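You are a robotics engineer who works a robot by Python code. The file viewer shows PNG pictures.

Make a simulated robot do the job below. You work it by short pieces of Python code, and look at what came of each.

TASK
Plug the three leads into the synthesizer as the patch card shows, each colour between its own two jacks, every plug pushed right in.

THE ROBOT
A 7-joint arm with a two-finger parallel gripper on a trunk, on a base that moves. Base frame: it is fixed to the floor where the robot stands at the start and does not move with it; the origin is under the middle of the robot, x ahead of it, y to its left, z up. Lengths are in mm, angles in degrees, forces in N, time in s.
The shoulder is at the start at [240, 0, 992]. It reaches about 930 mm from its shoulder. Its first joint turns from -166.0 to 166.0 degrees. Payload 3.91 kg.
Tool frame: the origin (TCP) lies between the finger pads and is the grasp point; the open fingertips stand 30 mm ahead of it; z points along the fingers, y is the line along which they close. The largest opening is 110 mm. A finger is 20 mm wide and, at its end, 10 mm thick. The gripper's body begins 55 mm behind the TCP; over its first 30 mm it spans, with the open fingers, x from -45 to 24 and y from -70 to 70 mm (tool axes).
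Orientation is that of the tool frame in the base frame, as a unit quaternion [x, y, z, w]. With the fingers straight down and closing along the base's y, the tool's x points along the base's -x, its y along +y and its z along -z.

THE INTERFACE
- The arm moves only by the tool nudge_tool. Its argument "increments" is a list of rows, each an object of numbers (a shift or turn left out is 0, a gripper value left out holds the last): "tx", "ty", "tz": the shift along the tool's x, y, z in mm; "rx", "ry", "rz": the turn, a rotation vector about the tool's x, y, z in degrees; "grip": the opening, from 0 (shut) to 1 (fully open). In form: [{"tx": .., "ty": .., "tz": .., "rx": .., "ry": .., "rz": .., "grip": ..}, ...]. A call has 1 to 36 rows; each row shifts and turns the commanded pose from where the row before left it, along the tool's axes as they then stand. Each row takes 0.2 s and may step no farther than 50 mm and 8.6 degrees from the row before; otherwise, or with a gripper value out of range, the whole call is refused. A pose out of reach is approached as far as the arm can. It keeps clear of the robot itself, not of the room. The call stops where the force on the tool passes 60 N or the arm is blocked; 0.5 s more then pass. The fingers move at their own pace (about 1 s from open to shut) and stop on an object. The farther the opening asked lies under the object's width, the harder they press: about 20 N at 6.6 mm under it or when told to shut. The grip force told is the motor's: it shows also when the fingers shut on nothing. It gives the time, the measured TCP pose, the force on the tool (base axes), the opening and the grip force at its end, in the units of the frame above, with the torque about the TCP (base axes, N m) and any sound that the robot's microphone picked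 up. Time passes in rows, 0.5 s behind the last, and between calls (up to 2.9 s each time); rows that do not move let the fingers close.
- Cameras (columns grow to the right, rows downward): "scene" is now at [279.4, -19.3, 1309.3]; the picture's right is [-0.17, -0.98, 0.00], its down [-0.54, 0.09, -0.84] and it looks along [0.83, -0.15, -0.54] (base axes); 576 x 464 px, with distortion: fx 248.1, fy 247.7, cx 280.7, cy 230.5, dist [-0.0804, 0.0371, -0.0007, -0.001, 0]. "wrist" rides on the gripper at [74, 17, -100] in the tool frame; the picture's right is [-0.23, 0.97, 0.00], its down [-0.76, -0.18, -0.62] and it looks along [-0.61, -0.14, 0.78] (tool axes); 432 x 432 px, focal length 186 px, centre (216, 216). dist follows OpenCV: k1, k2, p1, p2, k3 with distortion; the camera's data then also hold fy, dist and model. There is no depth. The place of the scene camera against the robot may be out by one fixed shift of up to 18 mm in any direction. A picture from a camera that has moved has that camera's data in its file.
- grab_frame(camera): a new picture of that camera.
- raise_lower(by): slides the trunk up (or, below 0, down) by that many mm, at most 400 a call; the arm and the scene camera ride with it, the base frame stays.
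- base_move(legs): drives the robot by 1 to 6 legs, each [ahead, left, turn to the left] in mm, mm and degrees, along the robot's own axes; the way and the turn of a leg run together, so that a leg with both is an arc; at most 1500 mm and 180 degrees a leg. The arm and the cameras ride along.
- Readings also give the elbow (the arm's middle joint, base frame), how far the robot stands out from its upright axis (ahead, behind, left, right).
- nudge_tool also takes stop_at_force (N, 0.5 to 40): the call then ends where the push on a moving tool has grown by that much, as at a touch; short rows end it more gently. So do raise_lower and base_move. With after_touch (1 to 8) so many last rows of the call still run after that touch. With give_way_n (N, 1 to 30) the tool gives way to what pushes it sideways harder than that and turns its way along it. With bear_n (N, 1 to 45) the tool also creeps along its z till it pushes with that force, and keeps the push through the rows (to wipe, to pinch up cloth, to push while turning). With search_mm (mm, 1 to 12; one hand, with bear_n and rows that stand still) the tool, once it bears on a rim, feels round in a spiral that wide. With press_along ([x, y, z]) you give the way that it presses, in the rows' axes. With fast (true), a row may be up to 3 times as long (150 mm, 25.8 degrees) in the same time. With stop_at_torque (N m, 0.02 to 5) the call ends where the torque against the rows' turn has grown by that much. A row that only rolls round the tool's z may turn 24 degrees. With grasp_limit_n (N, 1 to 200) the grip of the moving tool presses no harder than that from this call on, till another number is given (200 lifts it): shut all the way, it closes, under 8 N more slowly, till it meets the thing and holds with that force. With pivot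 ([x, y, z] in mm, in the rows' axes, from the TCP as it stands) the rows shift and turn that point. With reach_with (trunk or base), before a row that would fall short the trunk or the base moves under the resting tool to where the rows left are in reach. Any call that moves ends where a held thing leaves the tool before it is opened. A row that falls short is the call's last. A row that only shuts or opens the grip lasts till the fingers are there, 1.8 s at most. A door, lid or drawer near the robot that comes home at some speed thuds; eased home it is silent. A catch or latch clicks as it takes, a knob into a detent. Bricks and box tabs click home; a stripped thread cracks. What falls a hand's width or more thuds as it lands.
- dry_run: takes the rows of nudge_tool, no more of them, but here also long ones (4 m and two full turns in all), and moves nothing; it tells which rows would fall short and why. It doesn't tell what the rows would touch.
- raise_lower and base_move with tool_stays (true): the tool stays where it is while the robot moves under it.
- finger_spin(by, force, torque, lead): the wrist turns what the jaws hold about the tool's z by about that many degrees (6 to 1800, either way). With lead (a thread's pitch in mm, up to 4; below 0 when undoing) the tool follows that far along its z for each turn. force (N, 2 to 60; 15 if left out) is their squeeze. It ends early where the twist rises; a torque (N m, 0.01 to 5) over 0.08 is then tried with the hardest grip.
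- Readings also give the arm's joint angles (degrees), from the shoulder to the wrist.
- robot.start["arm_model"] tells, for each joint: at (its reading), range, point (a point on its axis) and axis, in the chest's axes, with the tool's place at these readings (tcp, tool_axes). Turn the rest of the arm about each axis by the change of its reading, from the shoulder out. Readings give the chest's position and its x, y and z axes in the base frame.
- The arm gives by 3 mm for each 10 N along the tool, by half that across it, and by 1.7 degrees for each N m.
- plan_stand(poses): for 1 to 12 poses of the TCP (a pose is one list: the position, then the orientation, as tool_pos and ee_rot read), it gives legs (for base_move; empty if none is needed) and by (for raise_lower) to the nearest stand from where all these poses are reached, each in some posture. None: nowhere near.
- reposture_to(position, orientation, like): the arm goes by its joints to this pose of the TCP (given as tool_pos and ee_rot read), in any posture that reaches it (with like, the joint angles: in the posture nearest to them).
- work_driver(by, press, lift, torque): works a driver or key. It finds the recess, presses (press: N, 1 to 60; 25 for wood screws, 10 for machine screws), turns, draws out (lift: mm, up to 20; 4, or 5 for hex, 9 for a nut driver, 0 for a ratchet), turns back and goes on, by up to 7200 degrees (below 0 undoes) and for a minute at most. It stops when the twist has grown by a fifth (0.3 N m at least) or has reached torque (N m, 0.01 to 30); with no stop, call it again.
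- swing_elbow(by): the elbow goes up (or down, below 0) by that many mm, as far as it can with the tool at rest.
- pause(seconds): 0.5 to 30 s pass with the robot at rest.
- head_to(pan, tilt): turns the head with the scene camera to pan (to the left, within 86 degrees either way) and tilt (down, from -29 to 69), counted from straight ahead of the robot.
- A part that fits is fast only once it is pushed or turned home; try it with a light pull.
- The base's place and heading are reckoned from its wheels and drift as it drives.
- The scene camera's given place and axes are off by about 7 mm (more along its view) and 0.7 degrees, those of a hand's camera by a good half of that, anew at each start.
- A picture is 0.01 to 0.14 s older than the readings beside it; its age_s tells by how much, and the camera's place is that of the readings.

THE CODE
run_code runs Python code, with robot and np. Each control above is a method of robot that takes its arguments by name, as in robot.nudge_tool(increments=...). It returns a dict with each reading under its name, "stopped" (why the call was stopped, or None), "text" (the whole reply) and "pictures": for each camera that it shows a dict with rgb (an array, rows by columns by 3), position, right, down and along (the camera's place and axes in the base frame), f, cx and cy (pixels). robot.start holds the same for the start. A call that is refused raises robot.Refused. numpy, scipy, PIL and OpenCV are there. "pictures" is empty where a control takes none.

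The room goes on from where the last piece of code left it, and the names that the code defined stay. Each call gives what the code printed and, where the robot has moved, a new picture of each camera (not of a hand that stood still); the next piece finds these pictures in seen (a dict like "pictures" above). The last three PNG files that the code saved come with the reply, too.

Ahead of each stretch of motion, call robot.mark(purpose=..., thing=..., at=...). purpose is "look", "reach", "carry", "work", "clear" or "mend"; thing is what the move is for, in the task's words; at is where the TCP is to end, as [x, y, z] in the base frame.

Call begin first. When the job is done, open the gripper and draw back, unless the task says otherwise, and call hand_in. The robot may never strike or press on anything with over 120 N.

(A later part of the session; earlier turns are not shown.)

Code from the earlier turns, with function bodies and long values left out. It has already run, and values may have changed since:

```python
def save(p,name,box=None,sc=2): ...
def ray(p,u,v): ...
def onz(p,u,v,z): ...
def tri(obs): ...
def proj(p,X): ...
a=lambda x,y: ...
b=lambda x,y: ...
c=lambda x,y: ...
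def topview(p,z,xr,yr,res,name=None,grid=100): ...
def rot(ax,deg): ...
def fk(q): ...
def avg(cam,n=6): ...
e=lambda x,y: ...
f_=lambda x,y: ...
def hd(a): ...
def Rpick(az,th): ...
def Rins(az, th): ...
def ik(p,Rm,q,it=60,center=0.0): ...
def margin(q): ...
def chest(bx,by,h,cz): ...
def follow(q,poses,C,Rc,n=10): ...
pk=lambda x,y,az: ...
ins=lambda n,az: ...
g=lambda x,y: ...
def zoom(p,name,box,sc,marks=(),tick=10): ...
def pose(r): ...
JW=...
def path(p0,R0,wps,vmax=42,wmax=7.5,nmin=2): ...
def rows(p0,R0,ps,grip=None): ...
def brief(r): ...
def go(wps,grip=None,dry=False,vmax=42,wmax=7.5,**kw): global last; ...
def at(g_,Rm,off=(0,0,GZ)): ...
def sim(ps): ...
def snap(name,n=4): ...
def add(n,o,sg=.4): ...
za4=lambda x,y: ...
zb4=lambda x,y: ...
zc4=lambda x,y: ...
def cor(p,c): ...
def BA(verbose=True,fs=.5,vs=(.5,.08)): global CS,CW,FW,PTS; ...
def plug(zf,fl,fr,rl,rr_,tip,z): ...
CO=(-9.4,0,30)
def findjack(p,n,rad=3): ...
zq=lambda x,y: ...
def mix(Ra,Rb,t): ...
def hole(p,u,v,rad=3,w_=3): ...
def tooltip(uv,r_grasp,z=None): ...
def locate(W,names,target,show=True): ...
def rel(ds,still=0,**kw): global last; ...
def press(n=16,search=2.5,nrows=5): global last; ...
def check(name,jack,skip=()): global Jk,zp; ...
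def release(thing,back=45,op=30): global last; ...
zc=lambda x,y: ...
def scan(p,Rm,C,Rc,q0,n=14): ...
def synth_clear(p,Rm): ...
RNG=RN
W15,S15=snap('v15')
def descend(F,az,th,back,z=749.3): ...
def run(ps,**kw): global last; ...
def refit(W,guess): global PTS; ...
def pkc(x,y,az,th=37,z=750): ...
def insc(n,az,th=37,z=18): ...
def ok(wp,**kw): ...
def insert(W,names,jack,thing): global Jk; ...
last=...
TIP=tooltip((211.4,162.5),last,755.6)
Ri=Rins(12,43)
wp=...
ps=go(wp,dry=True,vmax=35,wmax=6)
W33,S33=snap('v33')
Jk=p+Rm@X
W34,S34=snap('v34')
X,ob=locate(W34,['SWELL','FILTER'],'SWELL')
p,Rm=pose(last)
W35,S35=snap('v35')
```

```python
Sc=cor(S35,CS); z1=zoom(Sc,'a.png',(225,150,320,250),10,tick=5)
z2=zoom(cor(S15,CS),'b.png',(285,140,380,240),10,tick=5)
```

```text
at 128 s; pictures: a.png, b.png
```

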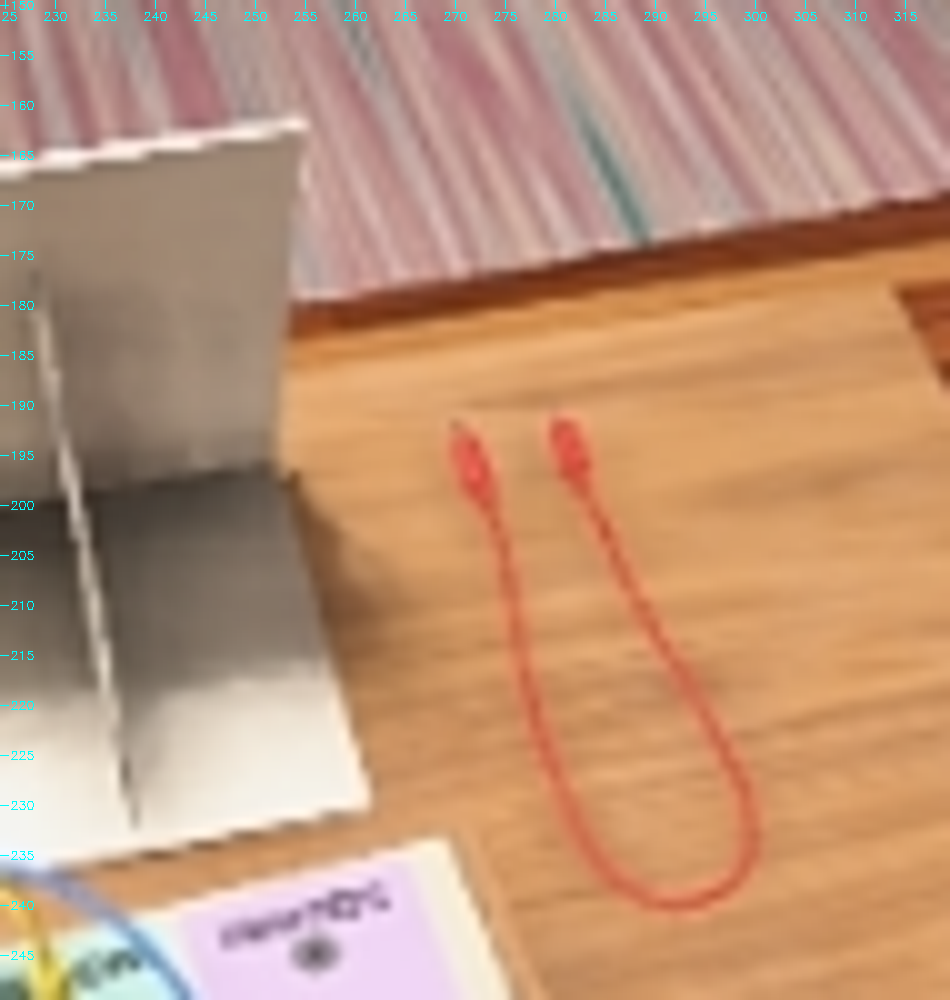

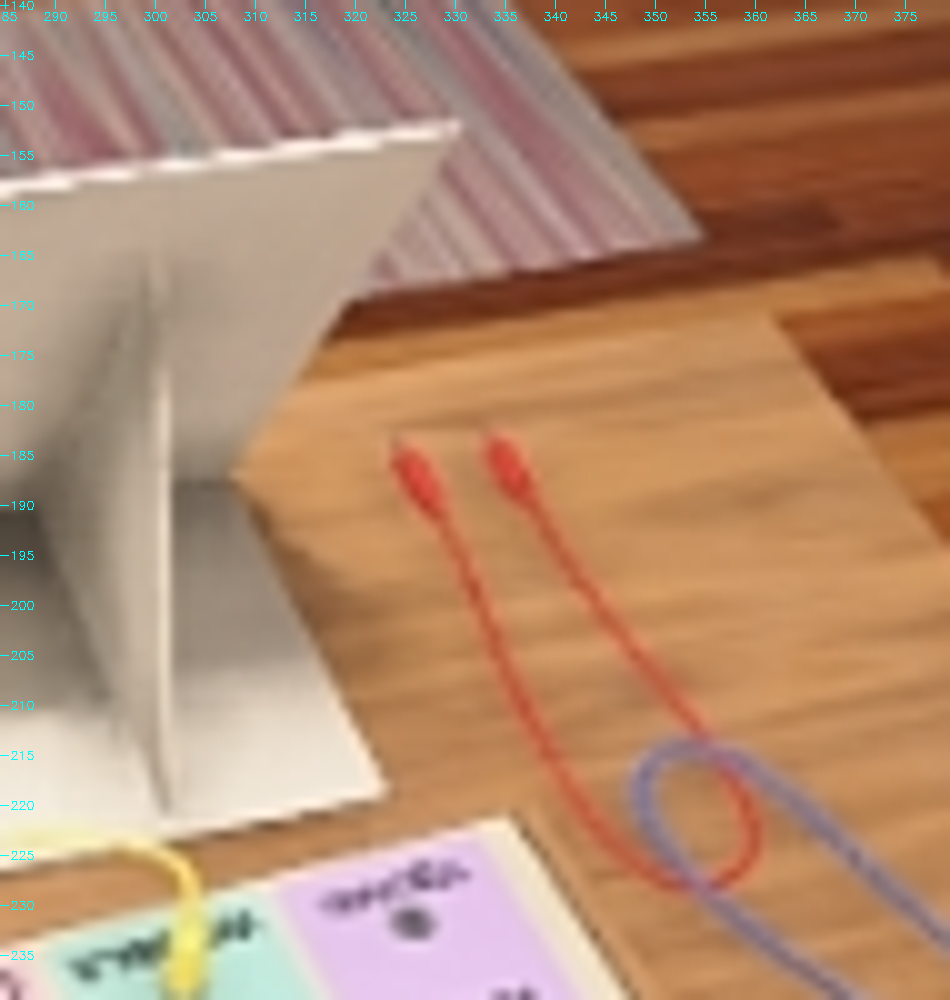

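```python
CT=tri([z1(306,120),z2(462,123)]);CB=onz(*z1(277,477),752);CP=onz(*z1(372,803),752);print(CT,CB,onz(*z2(231,485),752),CP); CT=CT[0]
print('inner',onz(*z1(464,440),756),onz(*z1(479,487),756),onz(*z1(500,540),753),'|',onz(*z2(405,460),756),onz(*z2(428,502),756))
print('outer',onz(*z1(563,428),756),onz(*z1(577,475),756),'|',onz(*z2(498,447),756),onz(*z2(520,490),756))
cv_=-hd(93.5)
card=np.array([CB+(CT-CB)*a_+cv_*b_ for a_ in np.linspace(0,1,60) for b_ in np.r_[np.arange(0,100,5),np.arange(100,420,15)]])
from scipy.spatial import cKDTree
KT=cKDTree(card)
BODY=np.array([[x,y,z] for x in np.linspace(-45,24,8) for y in np.linspace(-71,71,15) for z in np.linspace(-100,-55,6)])
def seg(a_,b_): return a_+np.linspace(0,1,30)[:,None]*(b_-a_)
def clear(ps,step=1):
    C=np.array(last['chest position']);Rc=np.array(last['chest axes']).T;q=np.array(last['joint angles'])
    for i,(p,Rm) in enumerate(ps):
        q,o=ik(Rc.T@(p-C),Rc.T@Rm,q,16,1); el=C+Rc@fk(q)[2][3]; wr=p-205*Rm[:,2]
        if i%step==0 or i==len(ps)-1: print(i,o,q.round(),'C',(p+Rm@CO).round(),'body %.0f cam %.0f hand %.0f wrist %.0f fore %.0f'%(KT.query(BODY@Rm.T+p)[0].min(),KT.query(p+Rm@[85,19,-112])[0]-28,KT.query(seg(p-100*Rm[:,2],wr))[0].min()-36,KT.query(wr)[0]-55,KT.query(seg(wr,el))[0].min()-40),'synth',synth_clear(p,Rm)[0])
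clear([pkc(702+k*8,103,181,37,750+k*6) for k in range(0,14,2)])
print()
clear([pkc(700+k*8,141,184,37,750+k*6) for k in range(0,14,4)])
```

```text
(array([ 807.72,   42.79, 1010.68]), [0.5, 0.5]) [673.74  29.74 752.  ] [671.79  28.84 752.  ] [852.49  42.81 752.  ]
inner [670.08 107.4  756.  ] [699.1  108.61 756.  ] [727.77 112.01 753.  ] | [673.54 104.75 756.  ] [701.34 105.96 756.  ]
outer [670.26 148.67 756.  ] [699.34 148.73 756.  ] | [672.19 147.05 756.  ] [700.75 146.93 756.  ]
0 False [-15.  51.  72.  64. 164.  50. -57.] C [702. 103. 750.] body 34 cam 57 hand 65 wrist 81 fore 96 synth 73.8
1 False [-20.  63.  93.  70. 164.  51. -73.] C [718. 103. 762.] body 42 cam 57 hand 71 wrist 89 fore 104 synth 58.8
2 False [-22.  67.  98.  76. 164.  54. -78.] C [734. 103. 774.] body 51 cam 58 hand 77 wrist 96 fore 111 synth 47.6
3 True [-24.  68. 100.  81. 164.  57. -80.] C [750. 103. 786.] body 60 cam 59 hand 84 wrist 104 fore 119 synth 43.3
4 True [-26.  70. 101.  86. 164.  59. -81.] C [766. 103. 798.] body 68 cam 62 hand 91 wrist 112 fore 127 synth 43.3
5 True [-28.  71. 102.  91. 163.  62. -83.] C [782. 103. 810.] body 77 cam 65 hand 98 wrist 121 fore 136 synth 43.5
6 True [-30.  73. 103.  95. 163.  65. -84.] C [798. 103. 822.] body 85 cam 69 hand 105 wrist 133 fore 148 synth 45.8

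0 False [ -9.  57.  78.  59. 164.  52. -69.] C [700. 141. 750.] body 53 cam 98 hand 97 wrist 108 fore 123 synth 72.1
1 False [-15.  67.  96.  71. 164.  58. -82.] C [732. 141. 774.] body 65 cam 98 hand 106 wrist 120 fore 132 synth 46.4
2 True [-19.  69.  99.  82. 164.  64. -85.] C [764. 141. 798.] body 79 cam 99 hand 116 wrist 133 fore 146 synth 42.7
3 True [-23.  72. 101.  91. 163.  70. -87.] C [796. 141. 822.] body 94 cam 104 hand 128 wrist 152 fore 165 synth 45.5
at 128 s; pictures: none, as the robot has not moved
```

```python
release("blue plug in SWELL")
W36,S36=snap('v36'); zoom(W36,'b.png',(0,100,300,280),4)
Rr_=Rpick(182,38)
wp=[at([1085,-110,945],Rpick(50,103),CO),at([930,125,905],Rpick(130,70),CO),at([800,114,835],Rpick(176,42),CO),at([720,108,776],Rr_,CO)]
ps=go(wp+[pkc(690,107,182,38,748)],dry=True); clear(ps,2)
C=np.array(last['chest position']);Rc=np.array(last['chest axes']).T
RN=RNG.copy(); RNG[4]=[-250,250]
for o in scan(*pkc(690,107,182,38),C,Rc,[-15,70,100,60,160,50,-70],5): print(o)
RNG=RN
```

```text
{'stopped': None, 'time': 130.2, 'tool_pos': [1100.6, -214.1, 863.9], 'wrist_force': [0.0, -0.9, 0.0], 'wrist_torque': [-0.01, 0.01, 0.0], 'grip_width': 29.7, 'gripper_force': 0.1, 'joint angles': [-103.0, 80.6, 119.7, 141.6, 162.8, 55.7, 111.3], 'elbow': [1537.5, -382.1, 1085.1], 'chest position': [1560.0, -27.5, 1162.3]}
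29 every row is in reach
0 True [-101.   80.  117.  143.  159.   61.  110.] C [1074. -214.  859.] body 278 cam 405 hand 316 wrist 363 fore 378 synth 95.6
2 True [-91.  80. 104. 146. 141.  81. 101.] C [1077. -185.  897.] body 249 cam 386 hand 297 wrist 342 fore 357 synth 146.2
4 True [-79.  80.  91. 143. 122.  97.  86.] C [1081. -151.  931.] body 227 cam 366 hand 281 wrist 322 fore 337 synth 192.9
6 True [-68.  83.  86. 136. 105. 103.  71.] C [1085. -114.  945.] body 209 cam 345 hand 266 wrist 298 fore 313 synth 218.4
8 True [-62.  85.  86. 133.  99.  99.  52.] C [1078.  -69.  943.] body 196 cam 320 hand 253 wrist 283 fore 298 synth 218.8
10 True [-54.  86.  87. 128.  97.  93.  34.] C [1056.  -15.  937.] body 176 cam 281 hand 230 wrist 259 fore 274 synth 214.0
12 True [-46.  86.  88. 121.  96.  88.  18.] C [1024.   40.  930.] body 153 cam 241 hand 199 wrist 230 fore 245 synth 202.7
14 True [-40.  85.  88. 113.  98.  82.   4.] C [987.  87. 921.] body 121 cam 205 hand 165 wrist 198 fore 213 synth 190.0
16 True [-36.  83.  88. 107. 101.  77.  -8.] C [950. 118. 911.] body 93 cam 172 hand 136 wrist 168 fore 183 synth 178.9
18 True [-36.  81.  89. 105. 108.  72. -21.] C [915. 125. 900.] body 71 cam 139 hand 115 wrist 150 fore 165 synth 163.0
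20 True [-36.  78.  91. 105. 123.  67. -37.] C [882. 124. 885.] body 64 cam 114 hand 104 wrist 142 fore 157 synth 137.7
22 True [-35.  74.  94. 103. 139.  65. -54.] C [845. 119. 863.] body 67 cam 89 hand 97 wrist 131 fore 146 synth 105.1
24 True [-30.  70.  96.  95. 155.  64. -70.] C [800. 114. 835.] body 68 cam 67 hand 93 wrist 116 fore 131 synth 66.8
26 True [-21.  68.  97.  75. 161.  55. -76.] C [729. 109. 783.] body 41 cam 61 hand 72 wrist 86 fore 101 synth 59.3
28 True [-13.  68.  99.  58. 159.  45. -78.] C [690. 107. 748.] body 24 cam 63 hand 61 wrist 74 fore 89 synth 85.9
(-5, array([ -7.,  46.,  53.,  58., 180.,  50., -47.]), array([1185.,  -61.,  929.]))
(-4, array([ -9.,  50.,  62.,  58., 176.,  49., -53.]), array([1176.,  -74.,  942.]))
(-3, array([-12.,  54.,  71.,  58., 172.,  49., -58.]), array([1166.,  -85.,  957.]))
(-2, array([-13.,  58.,  80.,  58., 168.,  48., -64.]), array([1156.,  -94.,  976.]))
(-1, array([-13.,  62.,  88.,  58., 164.,  47., -70.]), array([1146., -100.,  996.]))
(1, array([-12.,  71., 104.,  58., 156.,  44., -82.]), array([1126., -101., 1040.]))
(2, array([-11.,  76., 112.,  58., 152.,  42., -88.]), array([1118.,  -95., 1062.]))
(3, array([ -9.,  80., 120.,  58., 149.,  40., -95.]), array([1111.,  -86., 1083.]))
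(4, array([  -6.,   84.,  128.,   58.,  145.,   37., -101.]), array([1106.,  -73., 1103.]))
(5, array([  -3.,   87.,  136.,   58.,  142.,   34., -107.]), array([1102.,  -57., 1121.]))
at 130 s; pictures: scene, wrist, b.png
```

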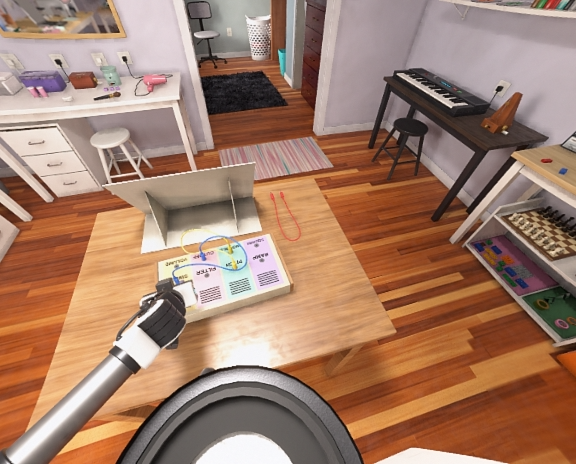

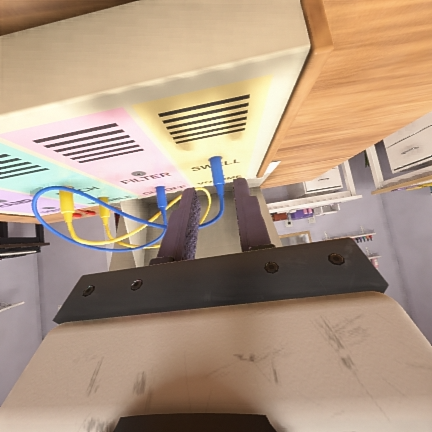

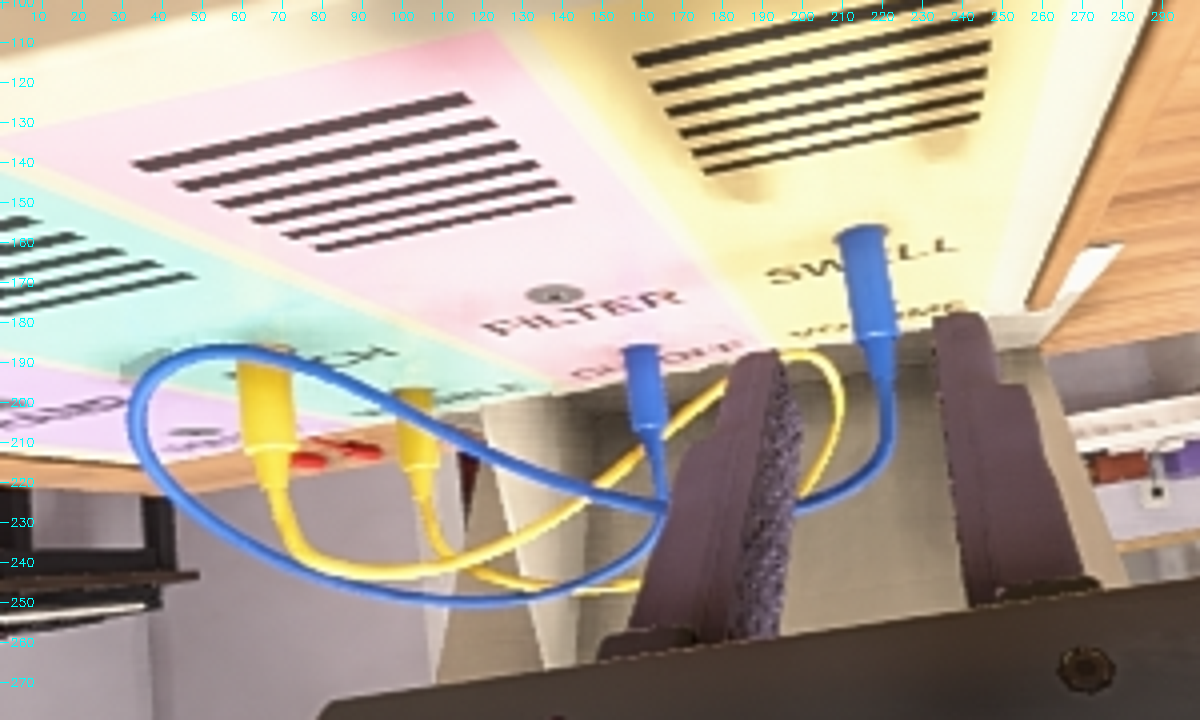

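```python
wp=[at([1088,-140,945],Rpick(45,104),CO),at([930,125,905],Rpick(130,70),CO),at([800,114,835],Rpick(176,42),CO),at([710,108,776],Rr_,CO)]
assert ok(wp)
robot.mark(purpose="reach",thing="first plug of the red lead",at=[float(x) for x in pkc(690,107,182,38)[0]])
go(wp)
W37,S37=snap('v37')
zp=zoom(cor(W37,CW),'a.png',(170,135,270,235),10,tick=5)
zoom(S37,'c.png',(160,140,360,290),6);
```

```text
{'stopped': None, 'time': 136.3, 'tool_pos': [725.4, 107.4, 802.3], 'wrist_force': [0.2, 0.5, 0.0], 'wrist_torque': [0.01, 0.0, -0.02], 'grip_width': 29.7, 'gripper_force': 0.0, 'joint angles': [-18.1, 63.3, 89.3, 68.3, 163.8, 53.1, -69.8], 'elbow': [1149.0, -126.7, 1001.7], 'chest position': [1560.5, -26.7, 1160.8]}
rows 28 err [-2.44 -1.22  0.42] [-0.27 -0.16  0.05]
at 136 s; pictures: scene, wrist, a.png, c.png
```

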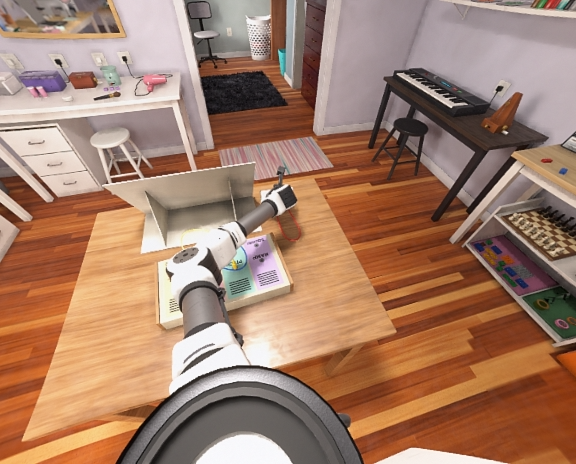

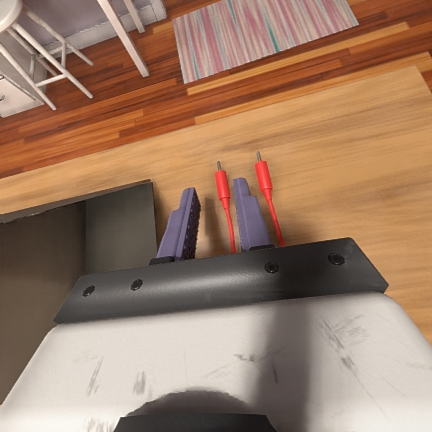

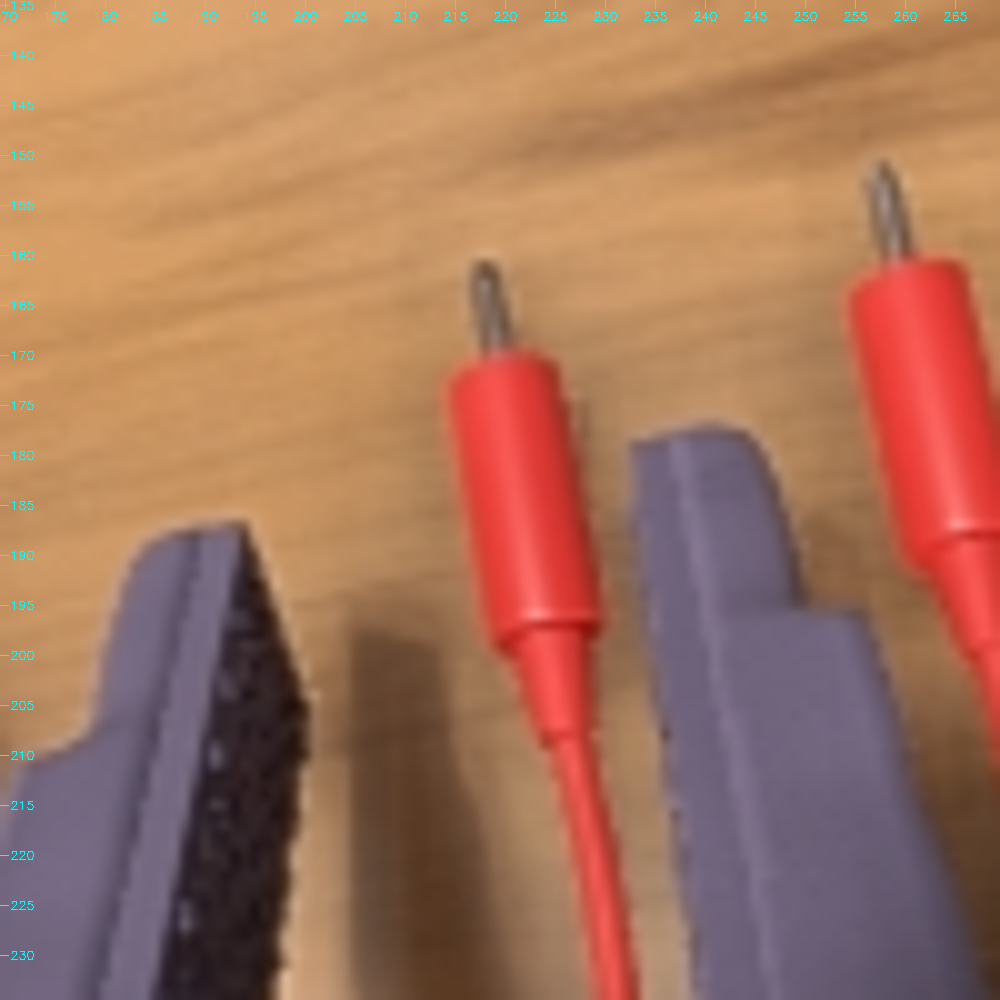

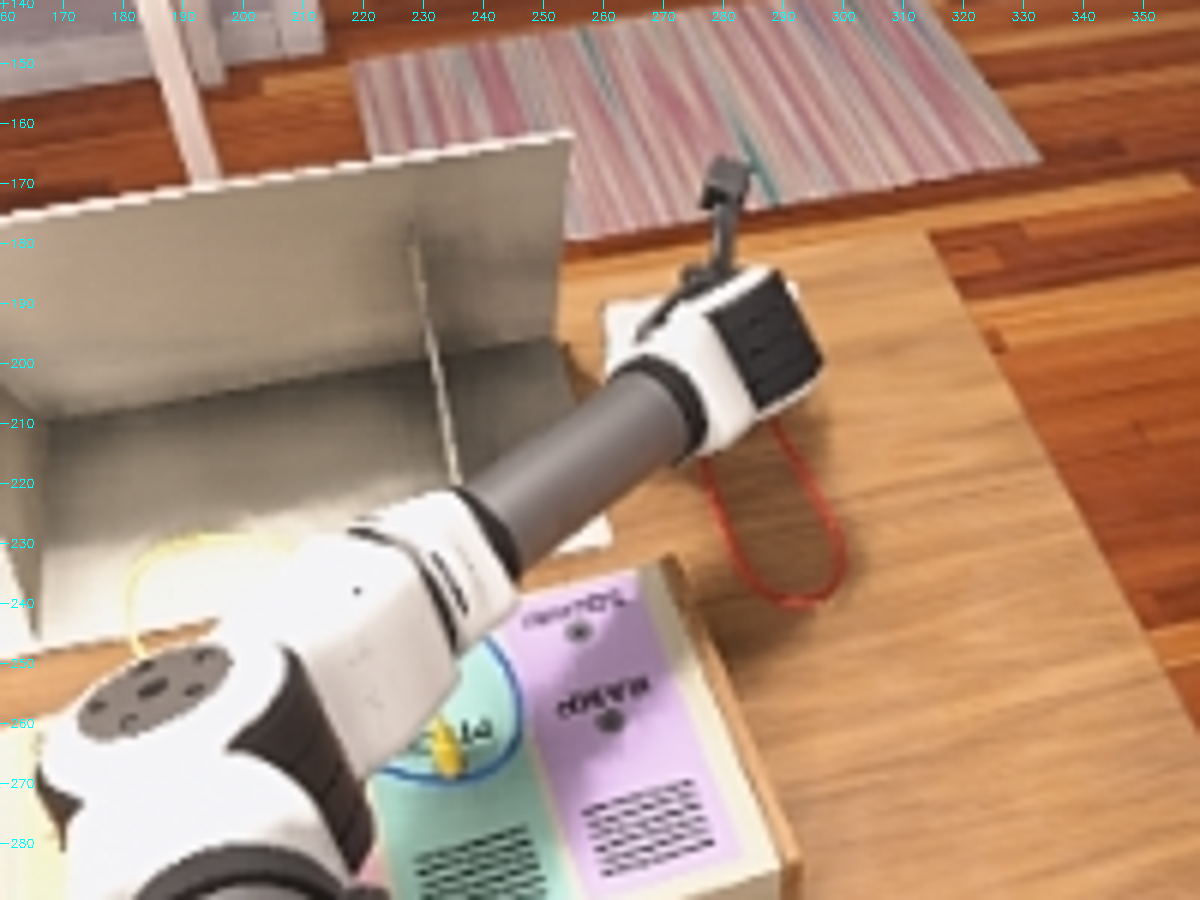

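```python
F,Rr,T,az=plug(zp,(446,383),(558,364),(489,648),(605,626),(485,260),756)
print('twin',onz(*zp(882,163),756),onz(*zp(908,282),756), 'card',onz(cor(W37,CW),152,180,752))
ps=descend(F,az,38,18,748); print(robot.dry_run(increments=rows(*pose(last),ps))['text'])
run(ps,stop_at_force=3)
p,Rm=pose(last)
if (p+Rm@CO)[2]<752:
    last=robot.nudge_tool(increments=[{'grip':0}]); brief(last)
W38,S38=snap('v38')
zp=zoom(W38,'a.png',(185,150,255,240),11,marks=[],tick=5)
```

```text
front [672.09 109.81 756.  ] rear [700.46 111.25 756.  ] tip [659.24 109.42 756.  ] dia 11.5 11.5 len 28.4 pin 12.9 az -177.1 -177.5
twin [656.81 149.98 756.  ] [670.06 150.5  756.  ] card [665.46  33.94 752.  ]
every row is in reach
{'stopped': "stopped in row 10: the force on the tool changed by as much as was asked; the commanded pose now lies on the row's line, as far along as the tool got", 'time': 139.1, 'tool_pos': [707.2, 110.9, 775.7], 'wrist_force': [0.3, -1.0, 1.7], 'wrist_torque': [-0.03, -0.02, 0.03], 'grip_width': 29.8, 'gripper_force': 0.2, 'joint angles': [-12.6, 69.2, 99.9, 58.8, 158.0, 45.7, -79.0], 'elbow': [1130.4, -98.5, 1026.3], 'chest position': [1560.2, -27.5, 1161.2]}
  > stopped in row 10: the force on the tool changed by as much as was asked; the commanded pose now lies on the row's line, as far along as the tool got
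corner [689.43 110.23 749.77] err [-0.7  -0.49  1.82]
{'stopped': None, 'time': 139.9, 'tool_pos': [707.4, 110.9, 775.7], 'wrist_force': [-0.3, 0.2, 1.0], 'wrist_torque': [-0.01, 0.0, 0.05], 'grip_width': 10.7, 'gripper_force': 19.7, 'joint angles': [-12.8, 69.0, 99.9, 59.0, 159.0, 45.6, -79.7], 'elbow': [1128.7, -101.3, 1026.1], 'chest position': [1560.2, -27.5, 1161.3]}
  > mean force: [0.28, -0.13, 0.42]
at 140 s; pictures: scene, wrist, a.png
```

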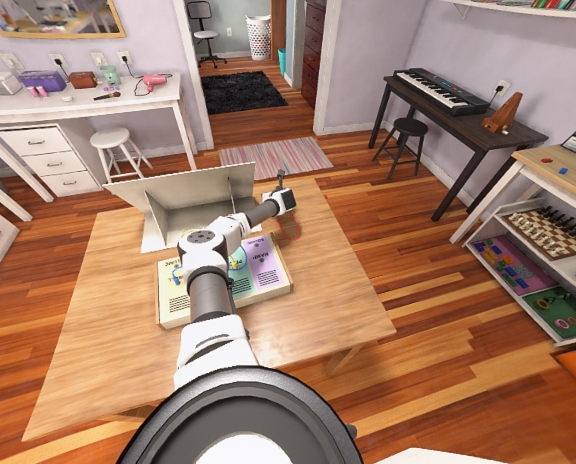

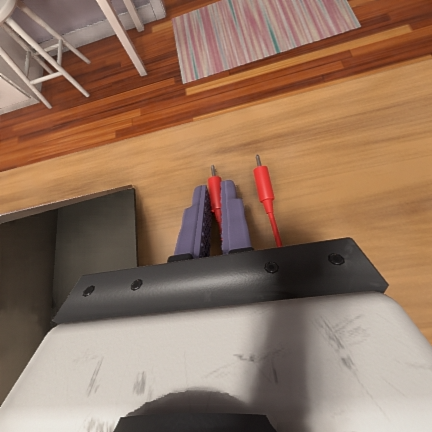

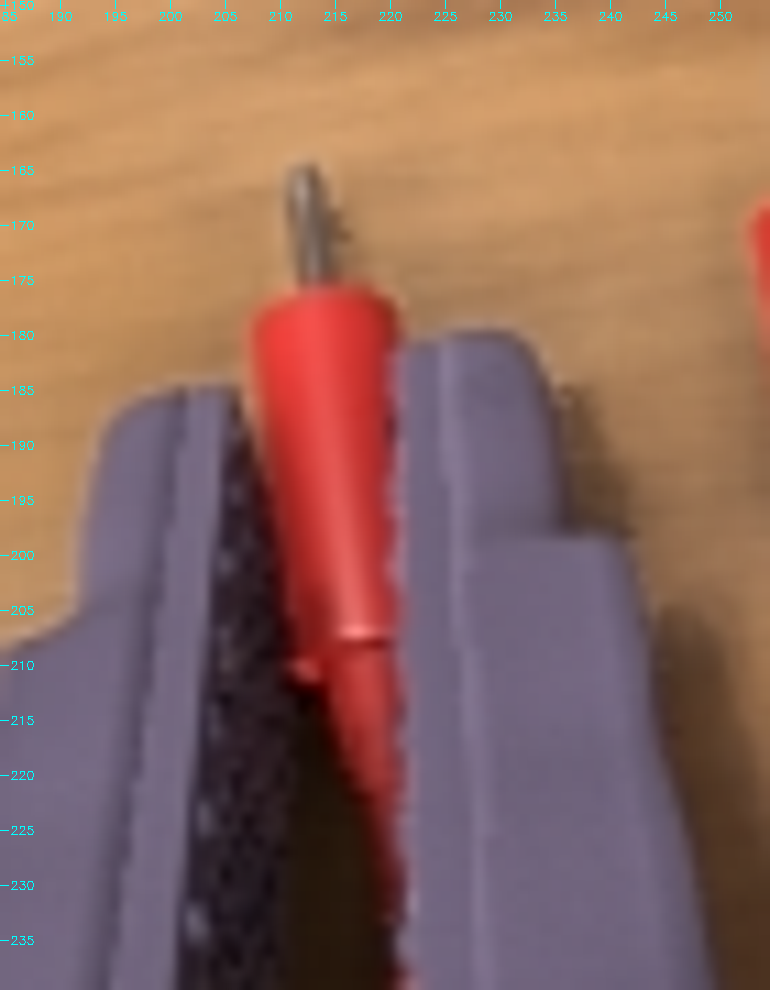

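```python
TIP=tooltip((212.0,164.4),last,755.8); print(TIP)
p,Rm=pose(last); Ri=Rins(95,38); Jk=PTS['SQUARE']
wp=[at([715,114,812],Rpick(180,43),TIP),at([850,100,860],Rpick(140,82),TIP),at(Jk+[0,0,25],Ri,TIP)]
ps=go(wp+[at(Jk-[0,0,15],Ri,TIP)],dry=True,vmax=30,wmax=6); clear(ps,2)
```

```text
[15.22 -0.03 52.31]
24 every row is in reach
0 True [-14.  71. 101.  63. 157.  47. -80.] C [699. 111. 761.] body 26 cam 66 hand 65 wrist 76 fore 91 synth 77.7
2 True [-20.  77. 103.  78. 150.  55. -79.] C [741. 114. 803.] body 35 cam 64 hand 69 wrist 76 fore 91 synth 73.9
4 True [-24.  82. 103.  85. 135.  56. -66.] C [776. 113. 829.] body 32 cam 65 hand 64 wrist 71 fore 86 synth 85.8
6 True [-27.  85. 100.  88. 121.  60. -49.] C [807. 107. 850.] body 25 cam 67 hand 53 wrist 72 fore 87 synth 108.1
8 True [-28.  85.  95.  88. 109.  68. -32.] C [834.  98. 867.] body 14 cam 71 hand 44 wrist 77 fore 92 synth 132.0
10 True [-28.  85.  92.  86. 100.  76. -19.] C [859.  88. 877.] body 8 cam 75 hand 42 wrist 79 fore 94 synth 150.7
12 True [-26.  87.  94.  84.  95.  83.  -9.] C [882.  75. 879.] body 10 cam 85 hand 48 wrist 81 fore 96 synth 159.2
14 True [-25.  90.  97.  85.  93.  88.  -3.] C [905.  57. 878.] body 24 cam 102 hand 62 wrist 89 fore 104 synth 159.5
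16 True [-23.  93. 102.  87.  92.  93.   3.] C [926.  38. 876.] body 43 cam 122 hand 78 wrist 96 fore 111 synth 148.3
18 True [-21.  95. 107.  88.  92.  96.   9.] C [943.  21. 871.] body 61 cam 147 hand 95 wrist 103 fore 118 synth 131.0
20 True [-17.  97. 113.  88.  93.  99.  16.] C [951.   9. 864.] body 72 cam 176 hand 110 wrist 114 fore 129 synth 113.1
22 True [-13.  95. 118.  86.  95.  99.  18.] C [951.   6. 834.] body 85 cam 200 hand 125 wrist 119 fore 132 synth 79.7
23 True [-13.  94. 119.  84.  95.  97.  18.] C [951.   6. 819.] body 92 cam 206 hand 130 wrist 119 fore 132 synth 64.3
at 140 s; pictures: scene, wrist
```

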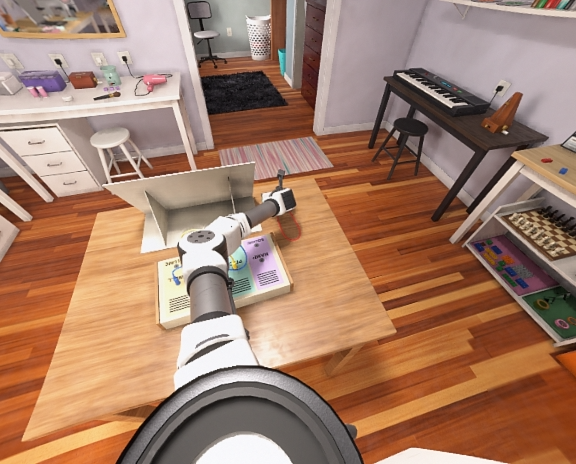

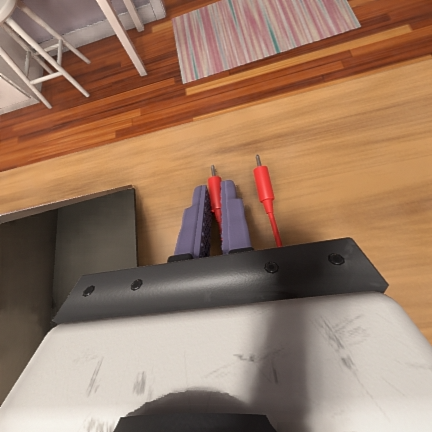

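```python
wp=[at([735,118,812],Rpick(181,41),TIP),at([900,112,848],Rpick(142,80),TIP),at(Jk+[0,0,25],Ri,TIP)]
ps=go(wp,dry=True,vmax=30,wmax=6)
cl=[round(KT.query(BODY@R_.T+p_)[0].min()) for p_,R_ in ps]; print(cl)
assert ok(wp,vmax=30,wmax=6) and min(cl)>22
robot.mark(purpose="carry",thing="red plug to the SQUARE jack",at=[float(x) for x in at(Jk-[0,0,13],Ri,TIP)[0]])
go(wp,vmax=30,wmax=6)
W39,S39=snap('v39')
zoom(cor(W39,CW),'a.png',(100,60,400,280),4,marks=[PTS[n] for n in JW]);
zoom(W39,'b.png',(185,150,255,240),11,marks=[(212,164.4)],tick=5)
zoom(S39,'c.png',(180,150,380,300),6);
```

```text
24 every row is in reach
[29, 39, 50, 60, 63, 65, 68, 71, 72, 71, 70, 67, 63, 61, 61, 63, 66, 70, 72, 74, 75, 74, 74, 74]
{'stopped': None, 'time': 145.2, 'tool_pos': [949.3, 34.1, 878.6], 'wrist_force': [-0.8, 1.3, -0.5], 'wrist_torque': [0.0, 0.02, -0.01], 'grip_width': 10.7, 'gripper_force': 20.7, 'joint angles': [-14.4, 96.2, 115.3, 86.7, 94.0, 101.7, 19.0], 'elbow': [1107.8, -117.4, 1183.7], 'chest position': [1560.2, -27.5, 1161.7]}
rows 24 err [0.3  1.89 2.08] [-0.41 -0.61  0.  ]
at 145 s; pictures: scene, wrist, a.png, b.png, c.png
```

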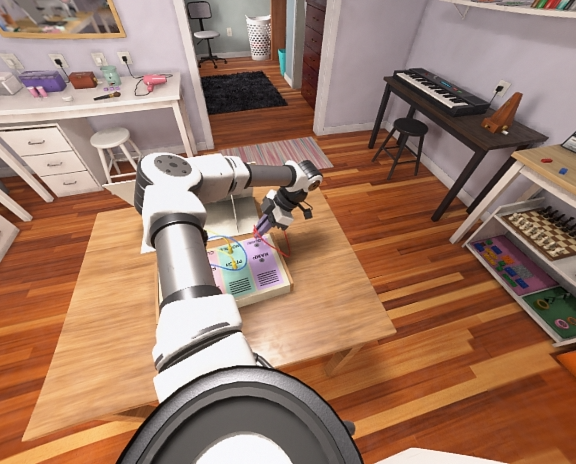

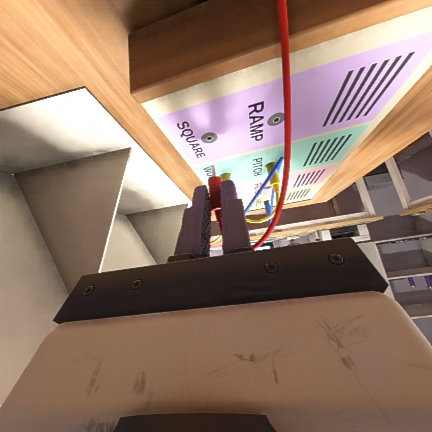

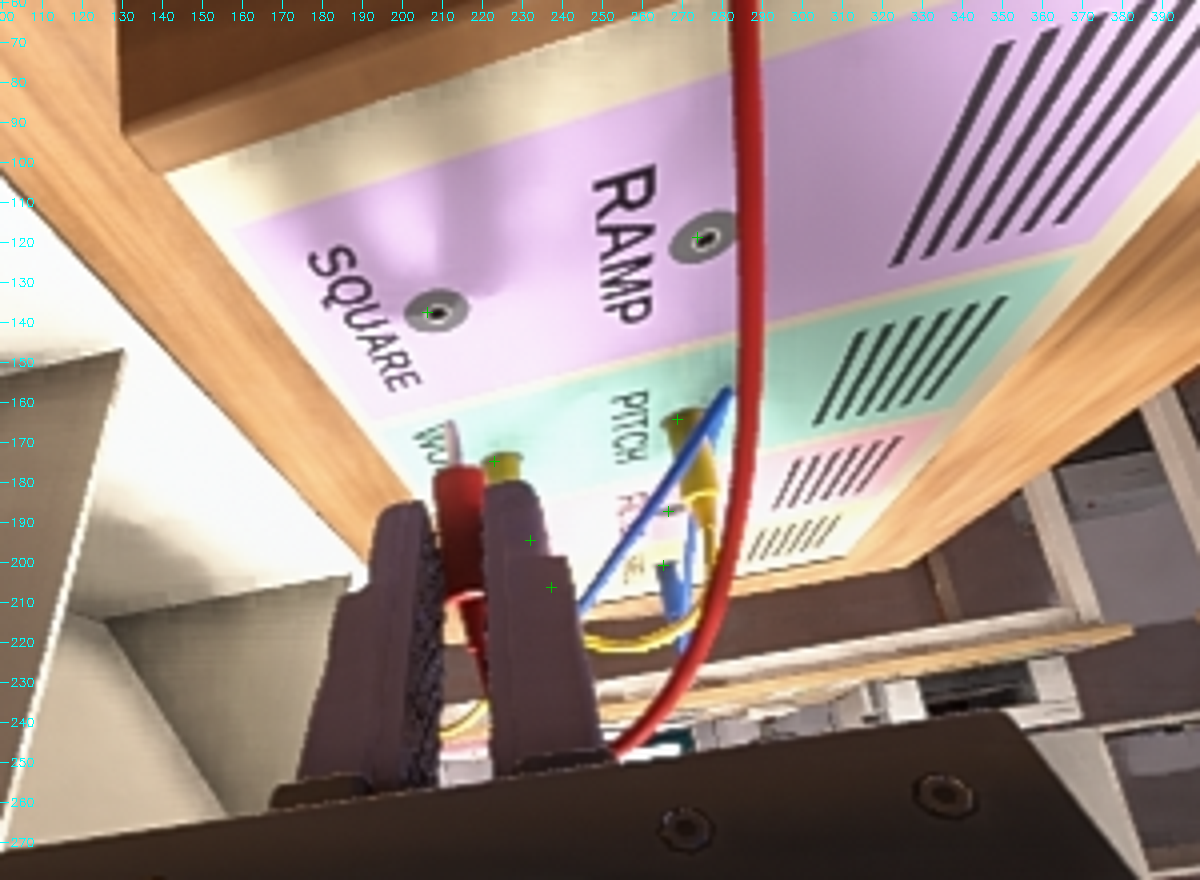

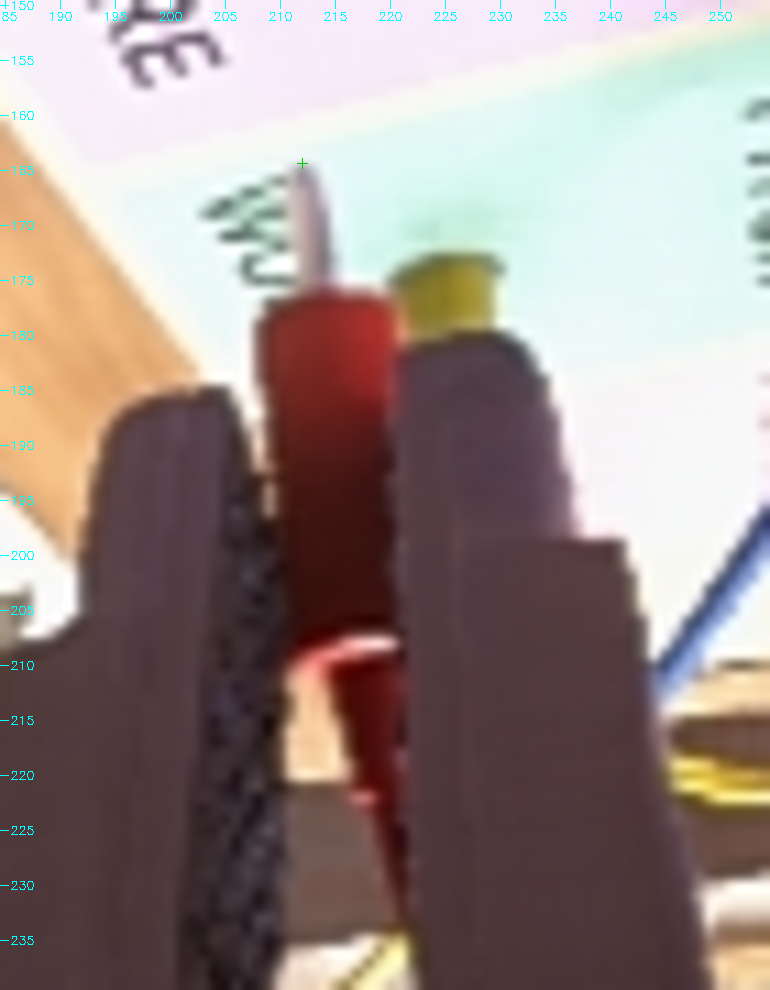

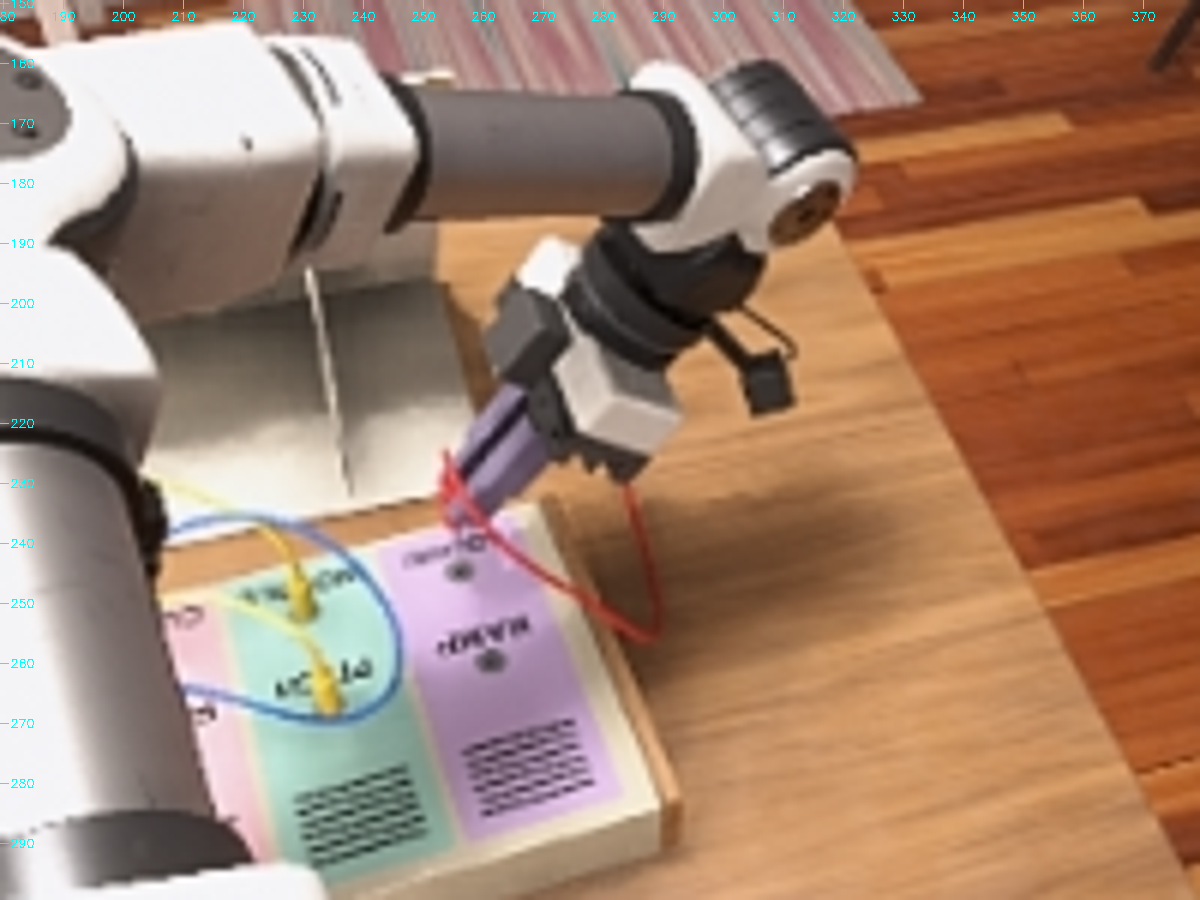

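```python
X,ob=locate(W39,['SQUARE','RAMP'],'SQUARE'); p,Rm=pose(last); Jk=p+Rm@X; print(Jk,p+Rm@TIP)
go([at(Jk+[0,0,4.5],Ri,TIP)],vmax=9)
W40,S40=snap('v40')
X,ob=locate(W40,['SQUARE','RAMP'],'SQUARE'); p,Rm=pose(last); print(Rm@(X-TIP))
zoom(cor(W40,CW),'a.png',(175,115,305,230),8,marks=[(212,164.4),ob['SQUARE'],ob['RAMP']],tick=5);
zoom(S40,'c.png',(230,210,290,270),14);
```

```text
view corr [-1.97  0.11 -0.61  0.   -0.04 -0.07] {'SQUARE': (array([208.9, 137.5]), array([-0.2,  0.3])), 'RAMP': (array([276. , 119.5]), array([ 0.1, -0.3]))}
[952.18  11.76 800.21] [951.57  13.6  828.17]
{'stopped': None, 'time': 146.2, 'tool_pos': [950.9, 30.1, 855.6], 'wrist_force': [-0.5, 0.7, 0.0], 'wrist_torque': [0.03, -0.02, -0.02], 'grip_width': 10.7, 'gripper_force': 19.8, 'joint angles': [-14.6, 94.4, 116.7, 86.7, 95.8, 99.4, 17.9], 'elbow': [1111.5, -124.3, 1174.4], 'chest position': [1560.0, -26.8, 1161.2]}
rows 3 err [ 0.45 -1.8   0.29] [0.43 0.2  0.25]
view corr [-2.41 -1.33 -1.07  0.06 -0.06 -0.01] {'SQUARE': (array([211.5, 160.3]), array([-0.3, -0.1])), 'RAMP': (array([282.5, 143.1]), array([0.1, 0. ]))}
[-0.14  0.69 -3.72]
at 146 s; pictures: scene, wrist, a.png, c.png
```

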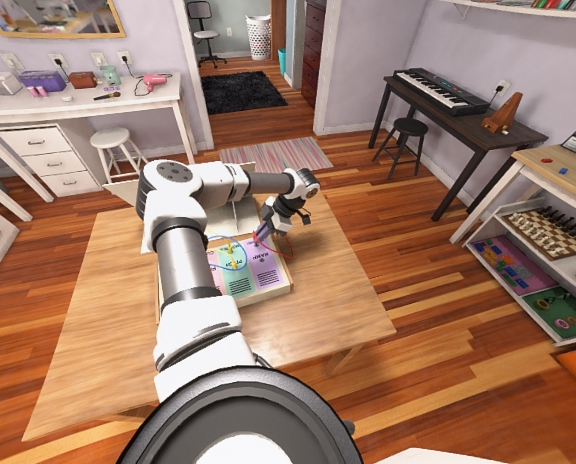

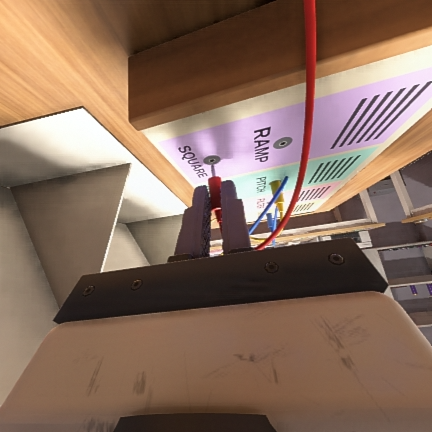

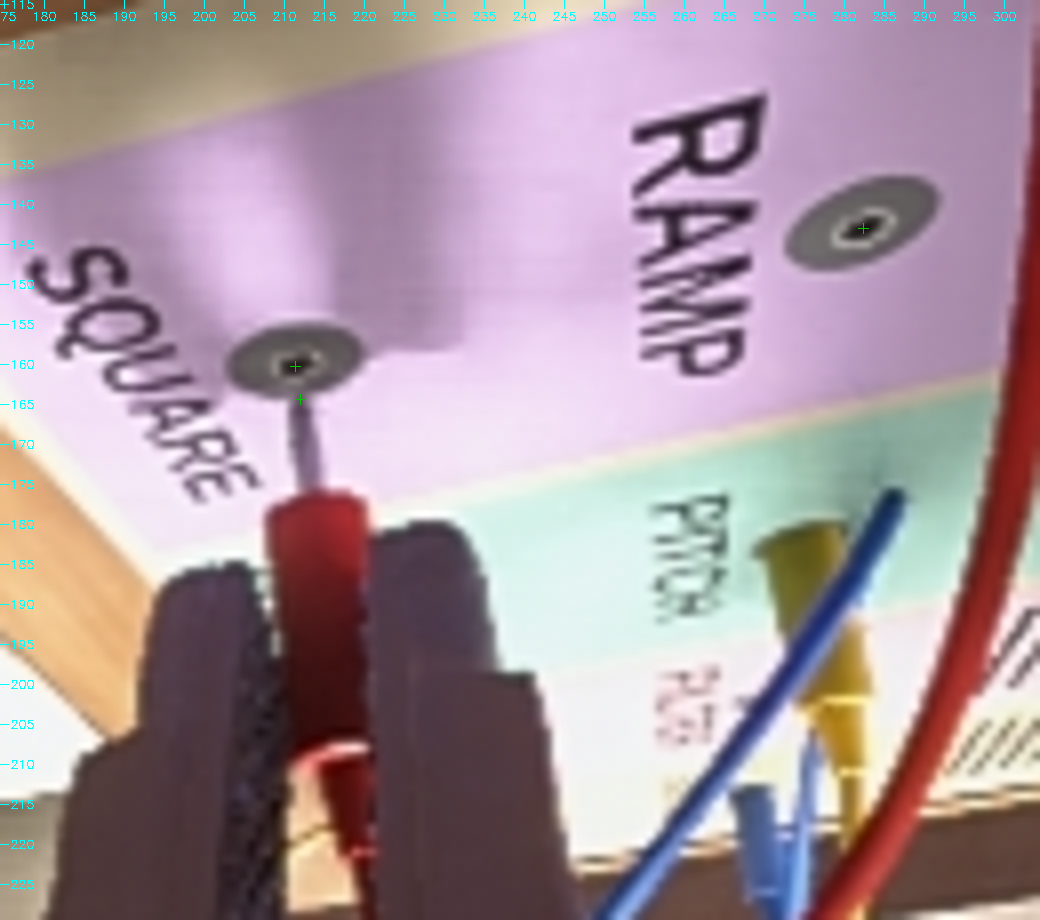

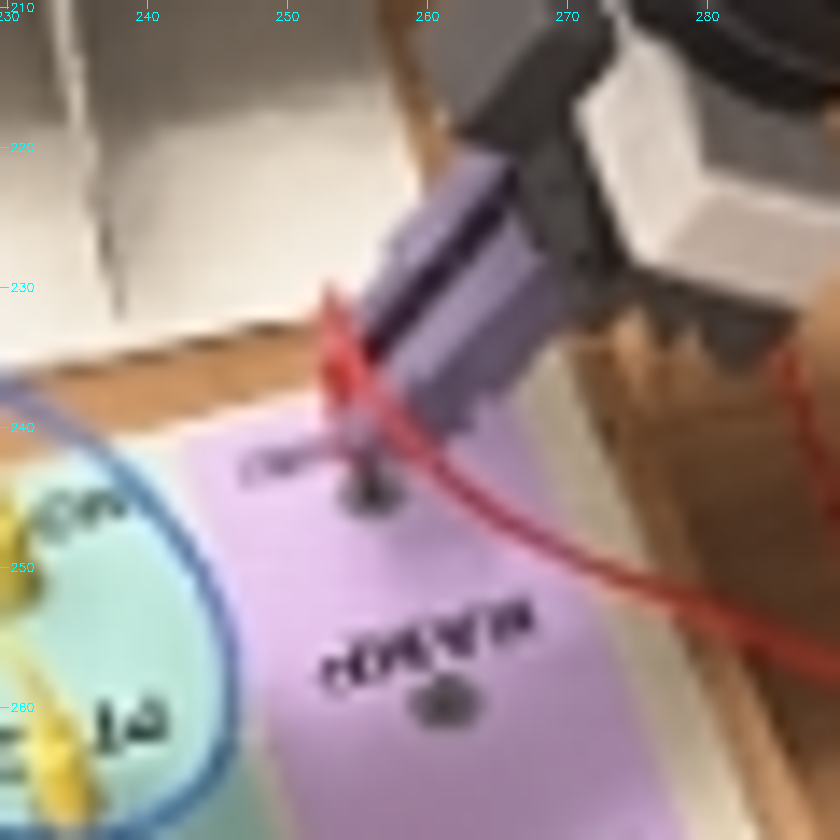

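```python
insert(W40,['SQUARE','RAMP'],'SQUARE',"push the red plug into SQUARE")
W41,S41=snap('v41');zoom(W41,'a.png',(150,145,280,265),8,tick=5);
zoom(S41,'c.png',(180,150,380,300),6);
```

```text
view corr [-2.41 -1.33 -1.07  0.06 -0.06 -0.01] {'SQUARE': (array([211.5, 160.3]), array([-0.3, -0.1])), 'RAMP': (array([282.5, 143.1]), array([0.1, 0. ]))}
d [-0.14  0.69 -3.72]
{'stopped': None, 'time': 147.7, 'tool_pos': [951.3, 32.2, 847.4], 'wrist_force': [1.5, 2.2, 2.2], 'wrist_torque': [0.03, -0.01, 0.01], 'grip_width': 10.7, 'gripper_force': 20.1, 'joint angles': [-14.3, 93.6, 117.1, 86.0, 96.2, 98.8, 17.8], 'elbow': [1108.0, -119.3, 1171.1], 'chest position': [1560.4, -26.8, 1161.3]}
tip [952.86  12.65 796.57]
{'stopped': 'stopped in row 5: it sank and bears again, or is held from two sides; the commanded pose is now the measured one', 'time': 151.9, 'tool_pos': [951.5, 34.6, 835.1], 'wrist_force': [2.5, 0.9, 2.4], 'wrist_torque': [-0.1, -0.1, 0.05], 'grip_width': 10.7, 'gripper_force': 20.5, 'joint angles': [-11.6, 92.4, 119.0, 83.3, 96.7, 100.3, 17.5], 'elbow': [1107.1, -105.0, 1158.2], 'chest position': [1560.5, -27.0, 1161.0]}
  > mean force: [0.59, 1.98, 6.93]
  > the tool went since the first touch: [-0.3, 1.4, -7.3]
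  > heard: snap
  > stopped in row 5: it sank and bears again, or is held from two sides; the commanded pose is now the measured one
tip [953.43  12.14 785.5 ]
at 152 s; pictures: scene, wrist, a.png, c.png
```

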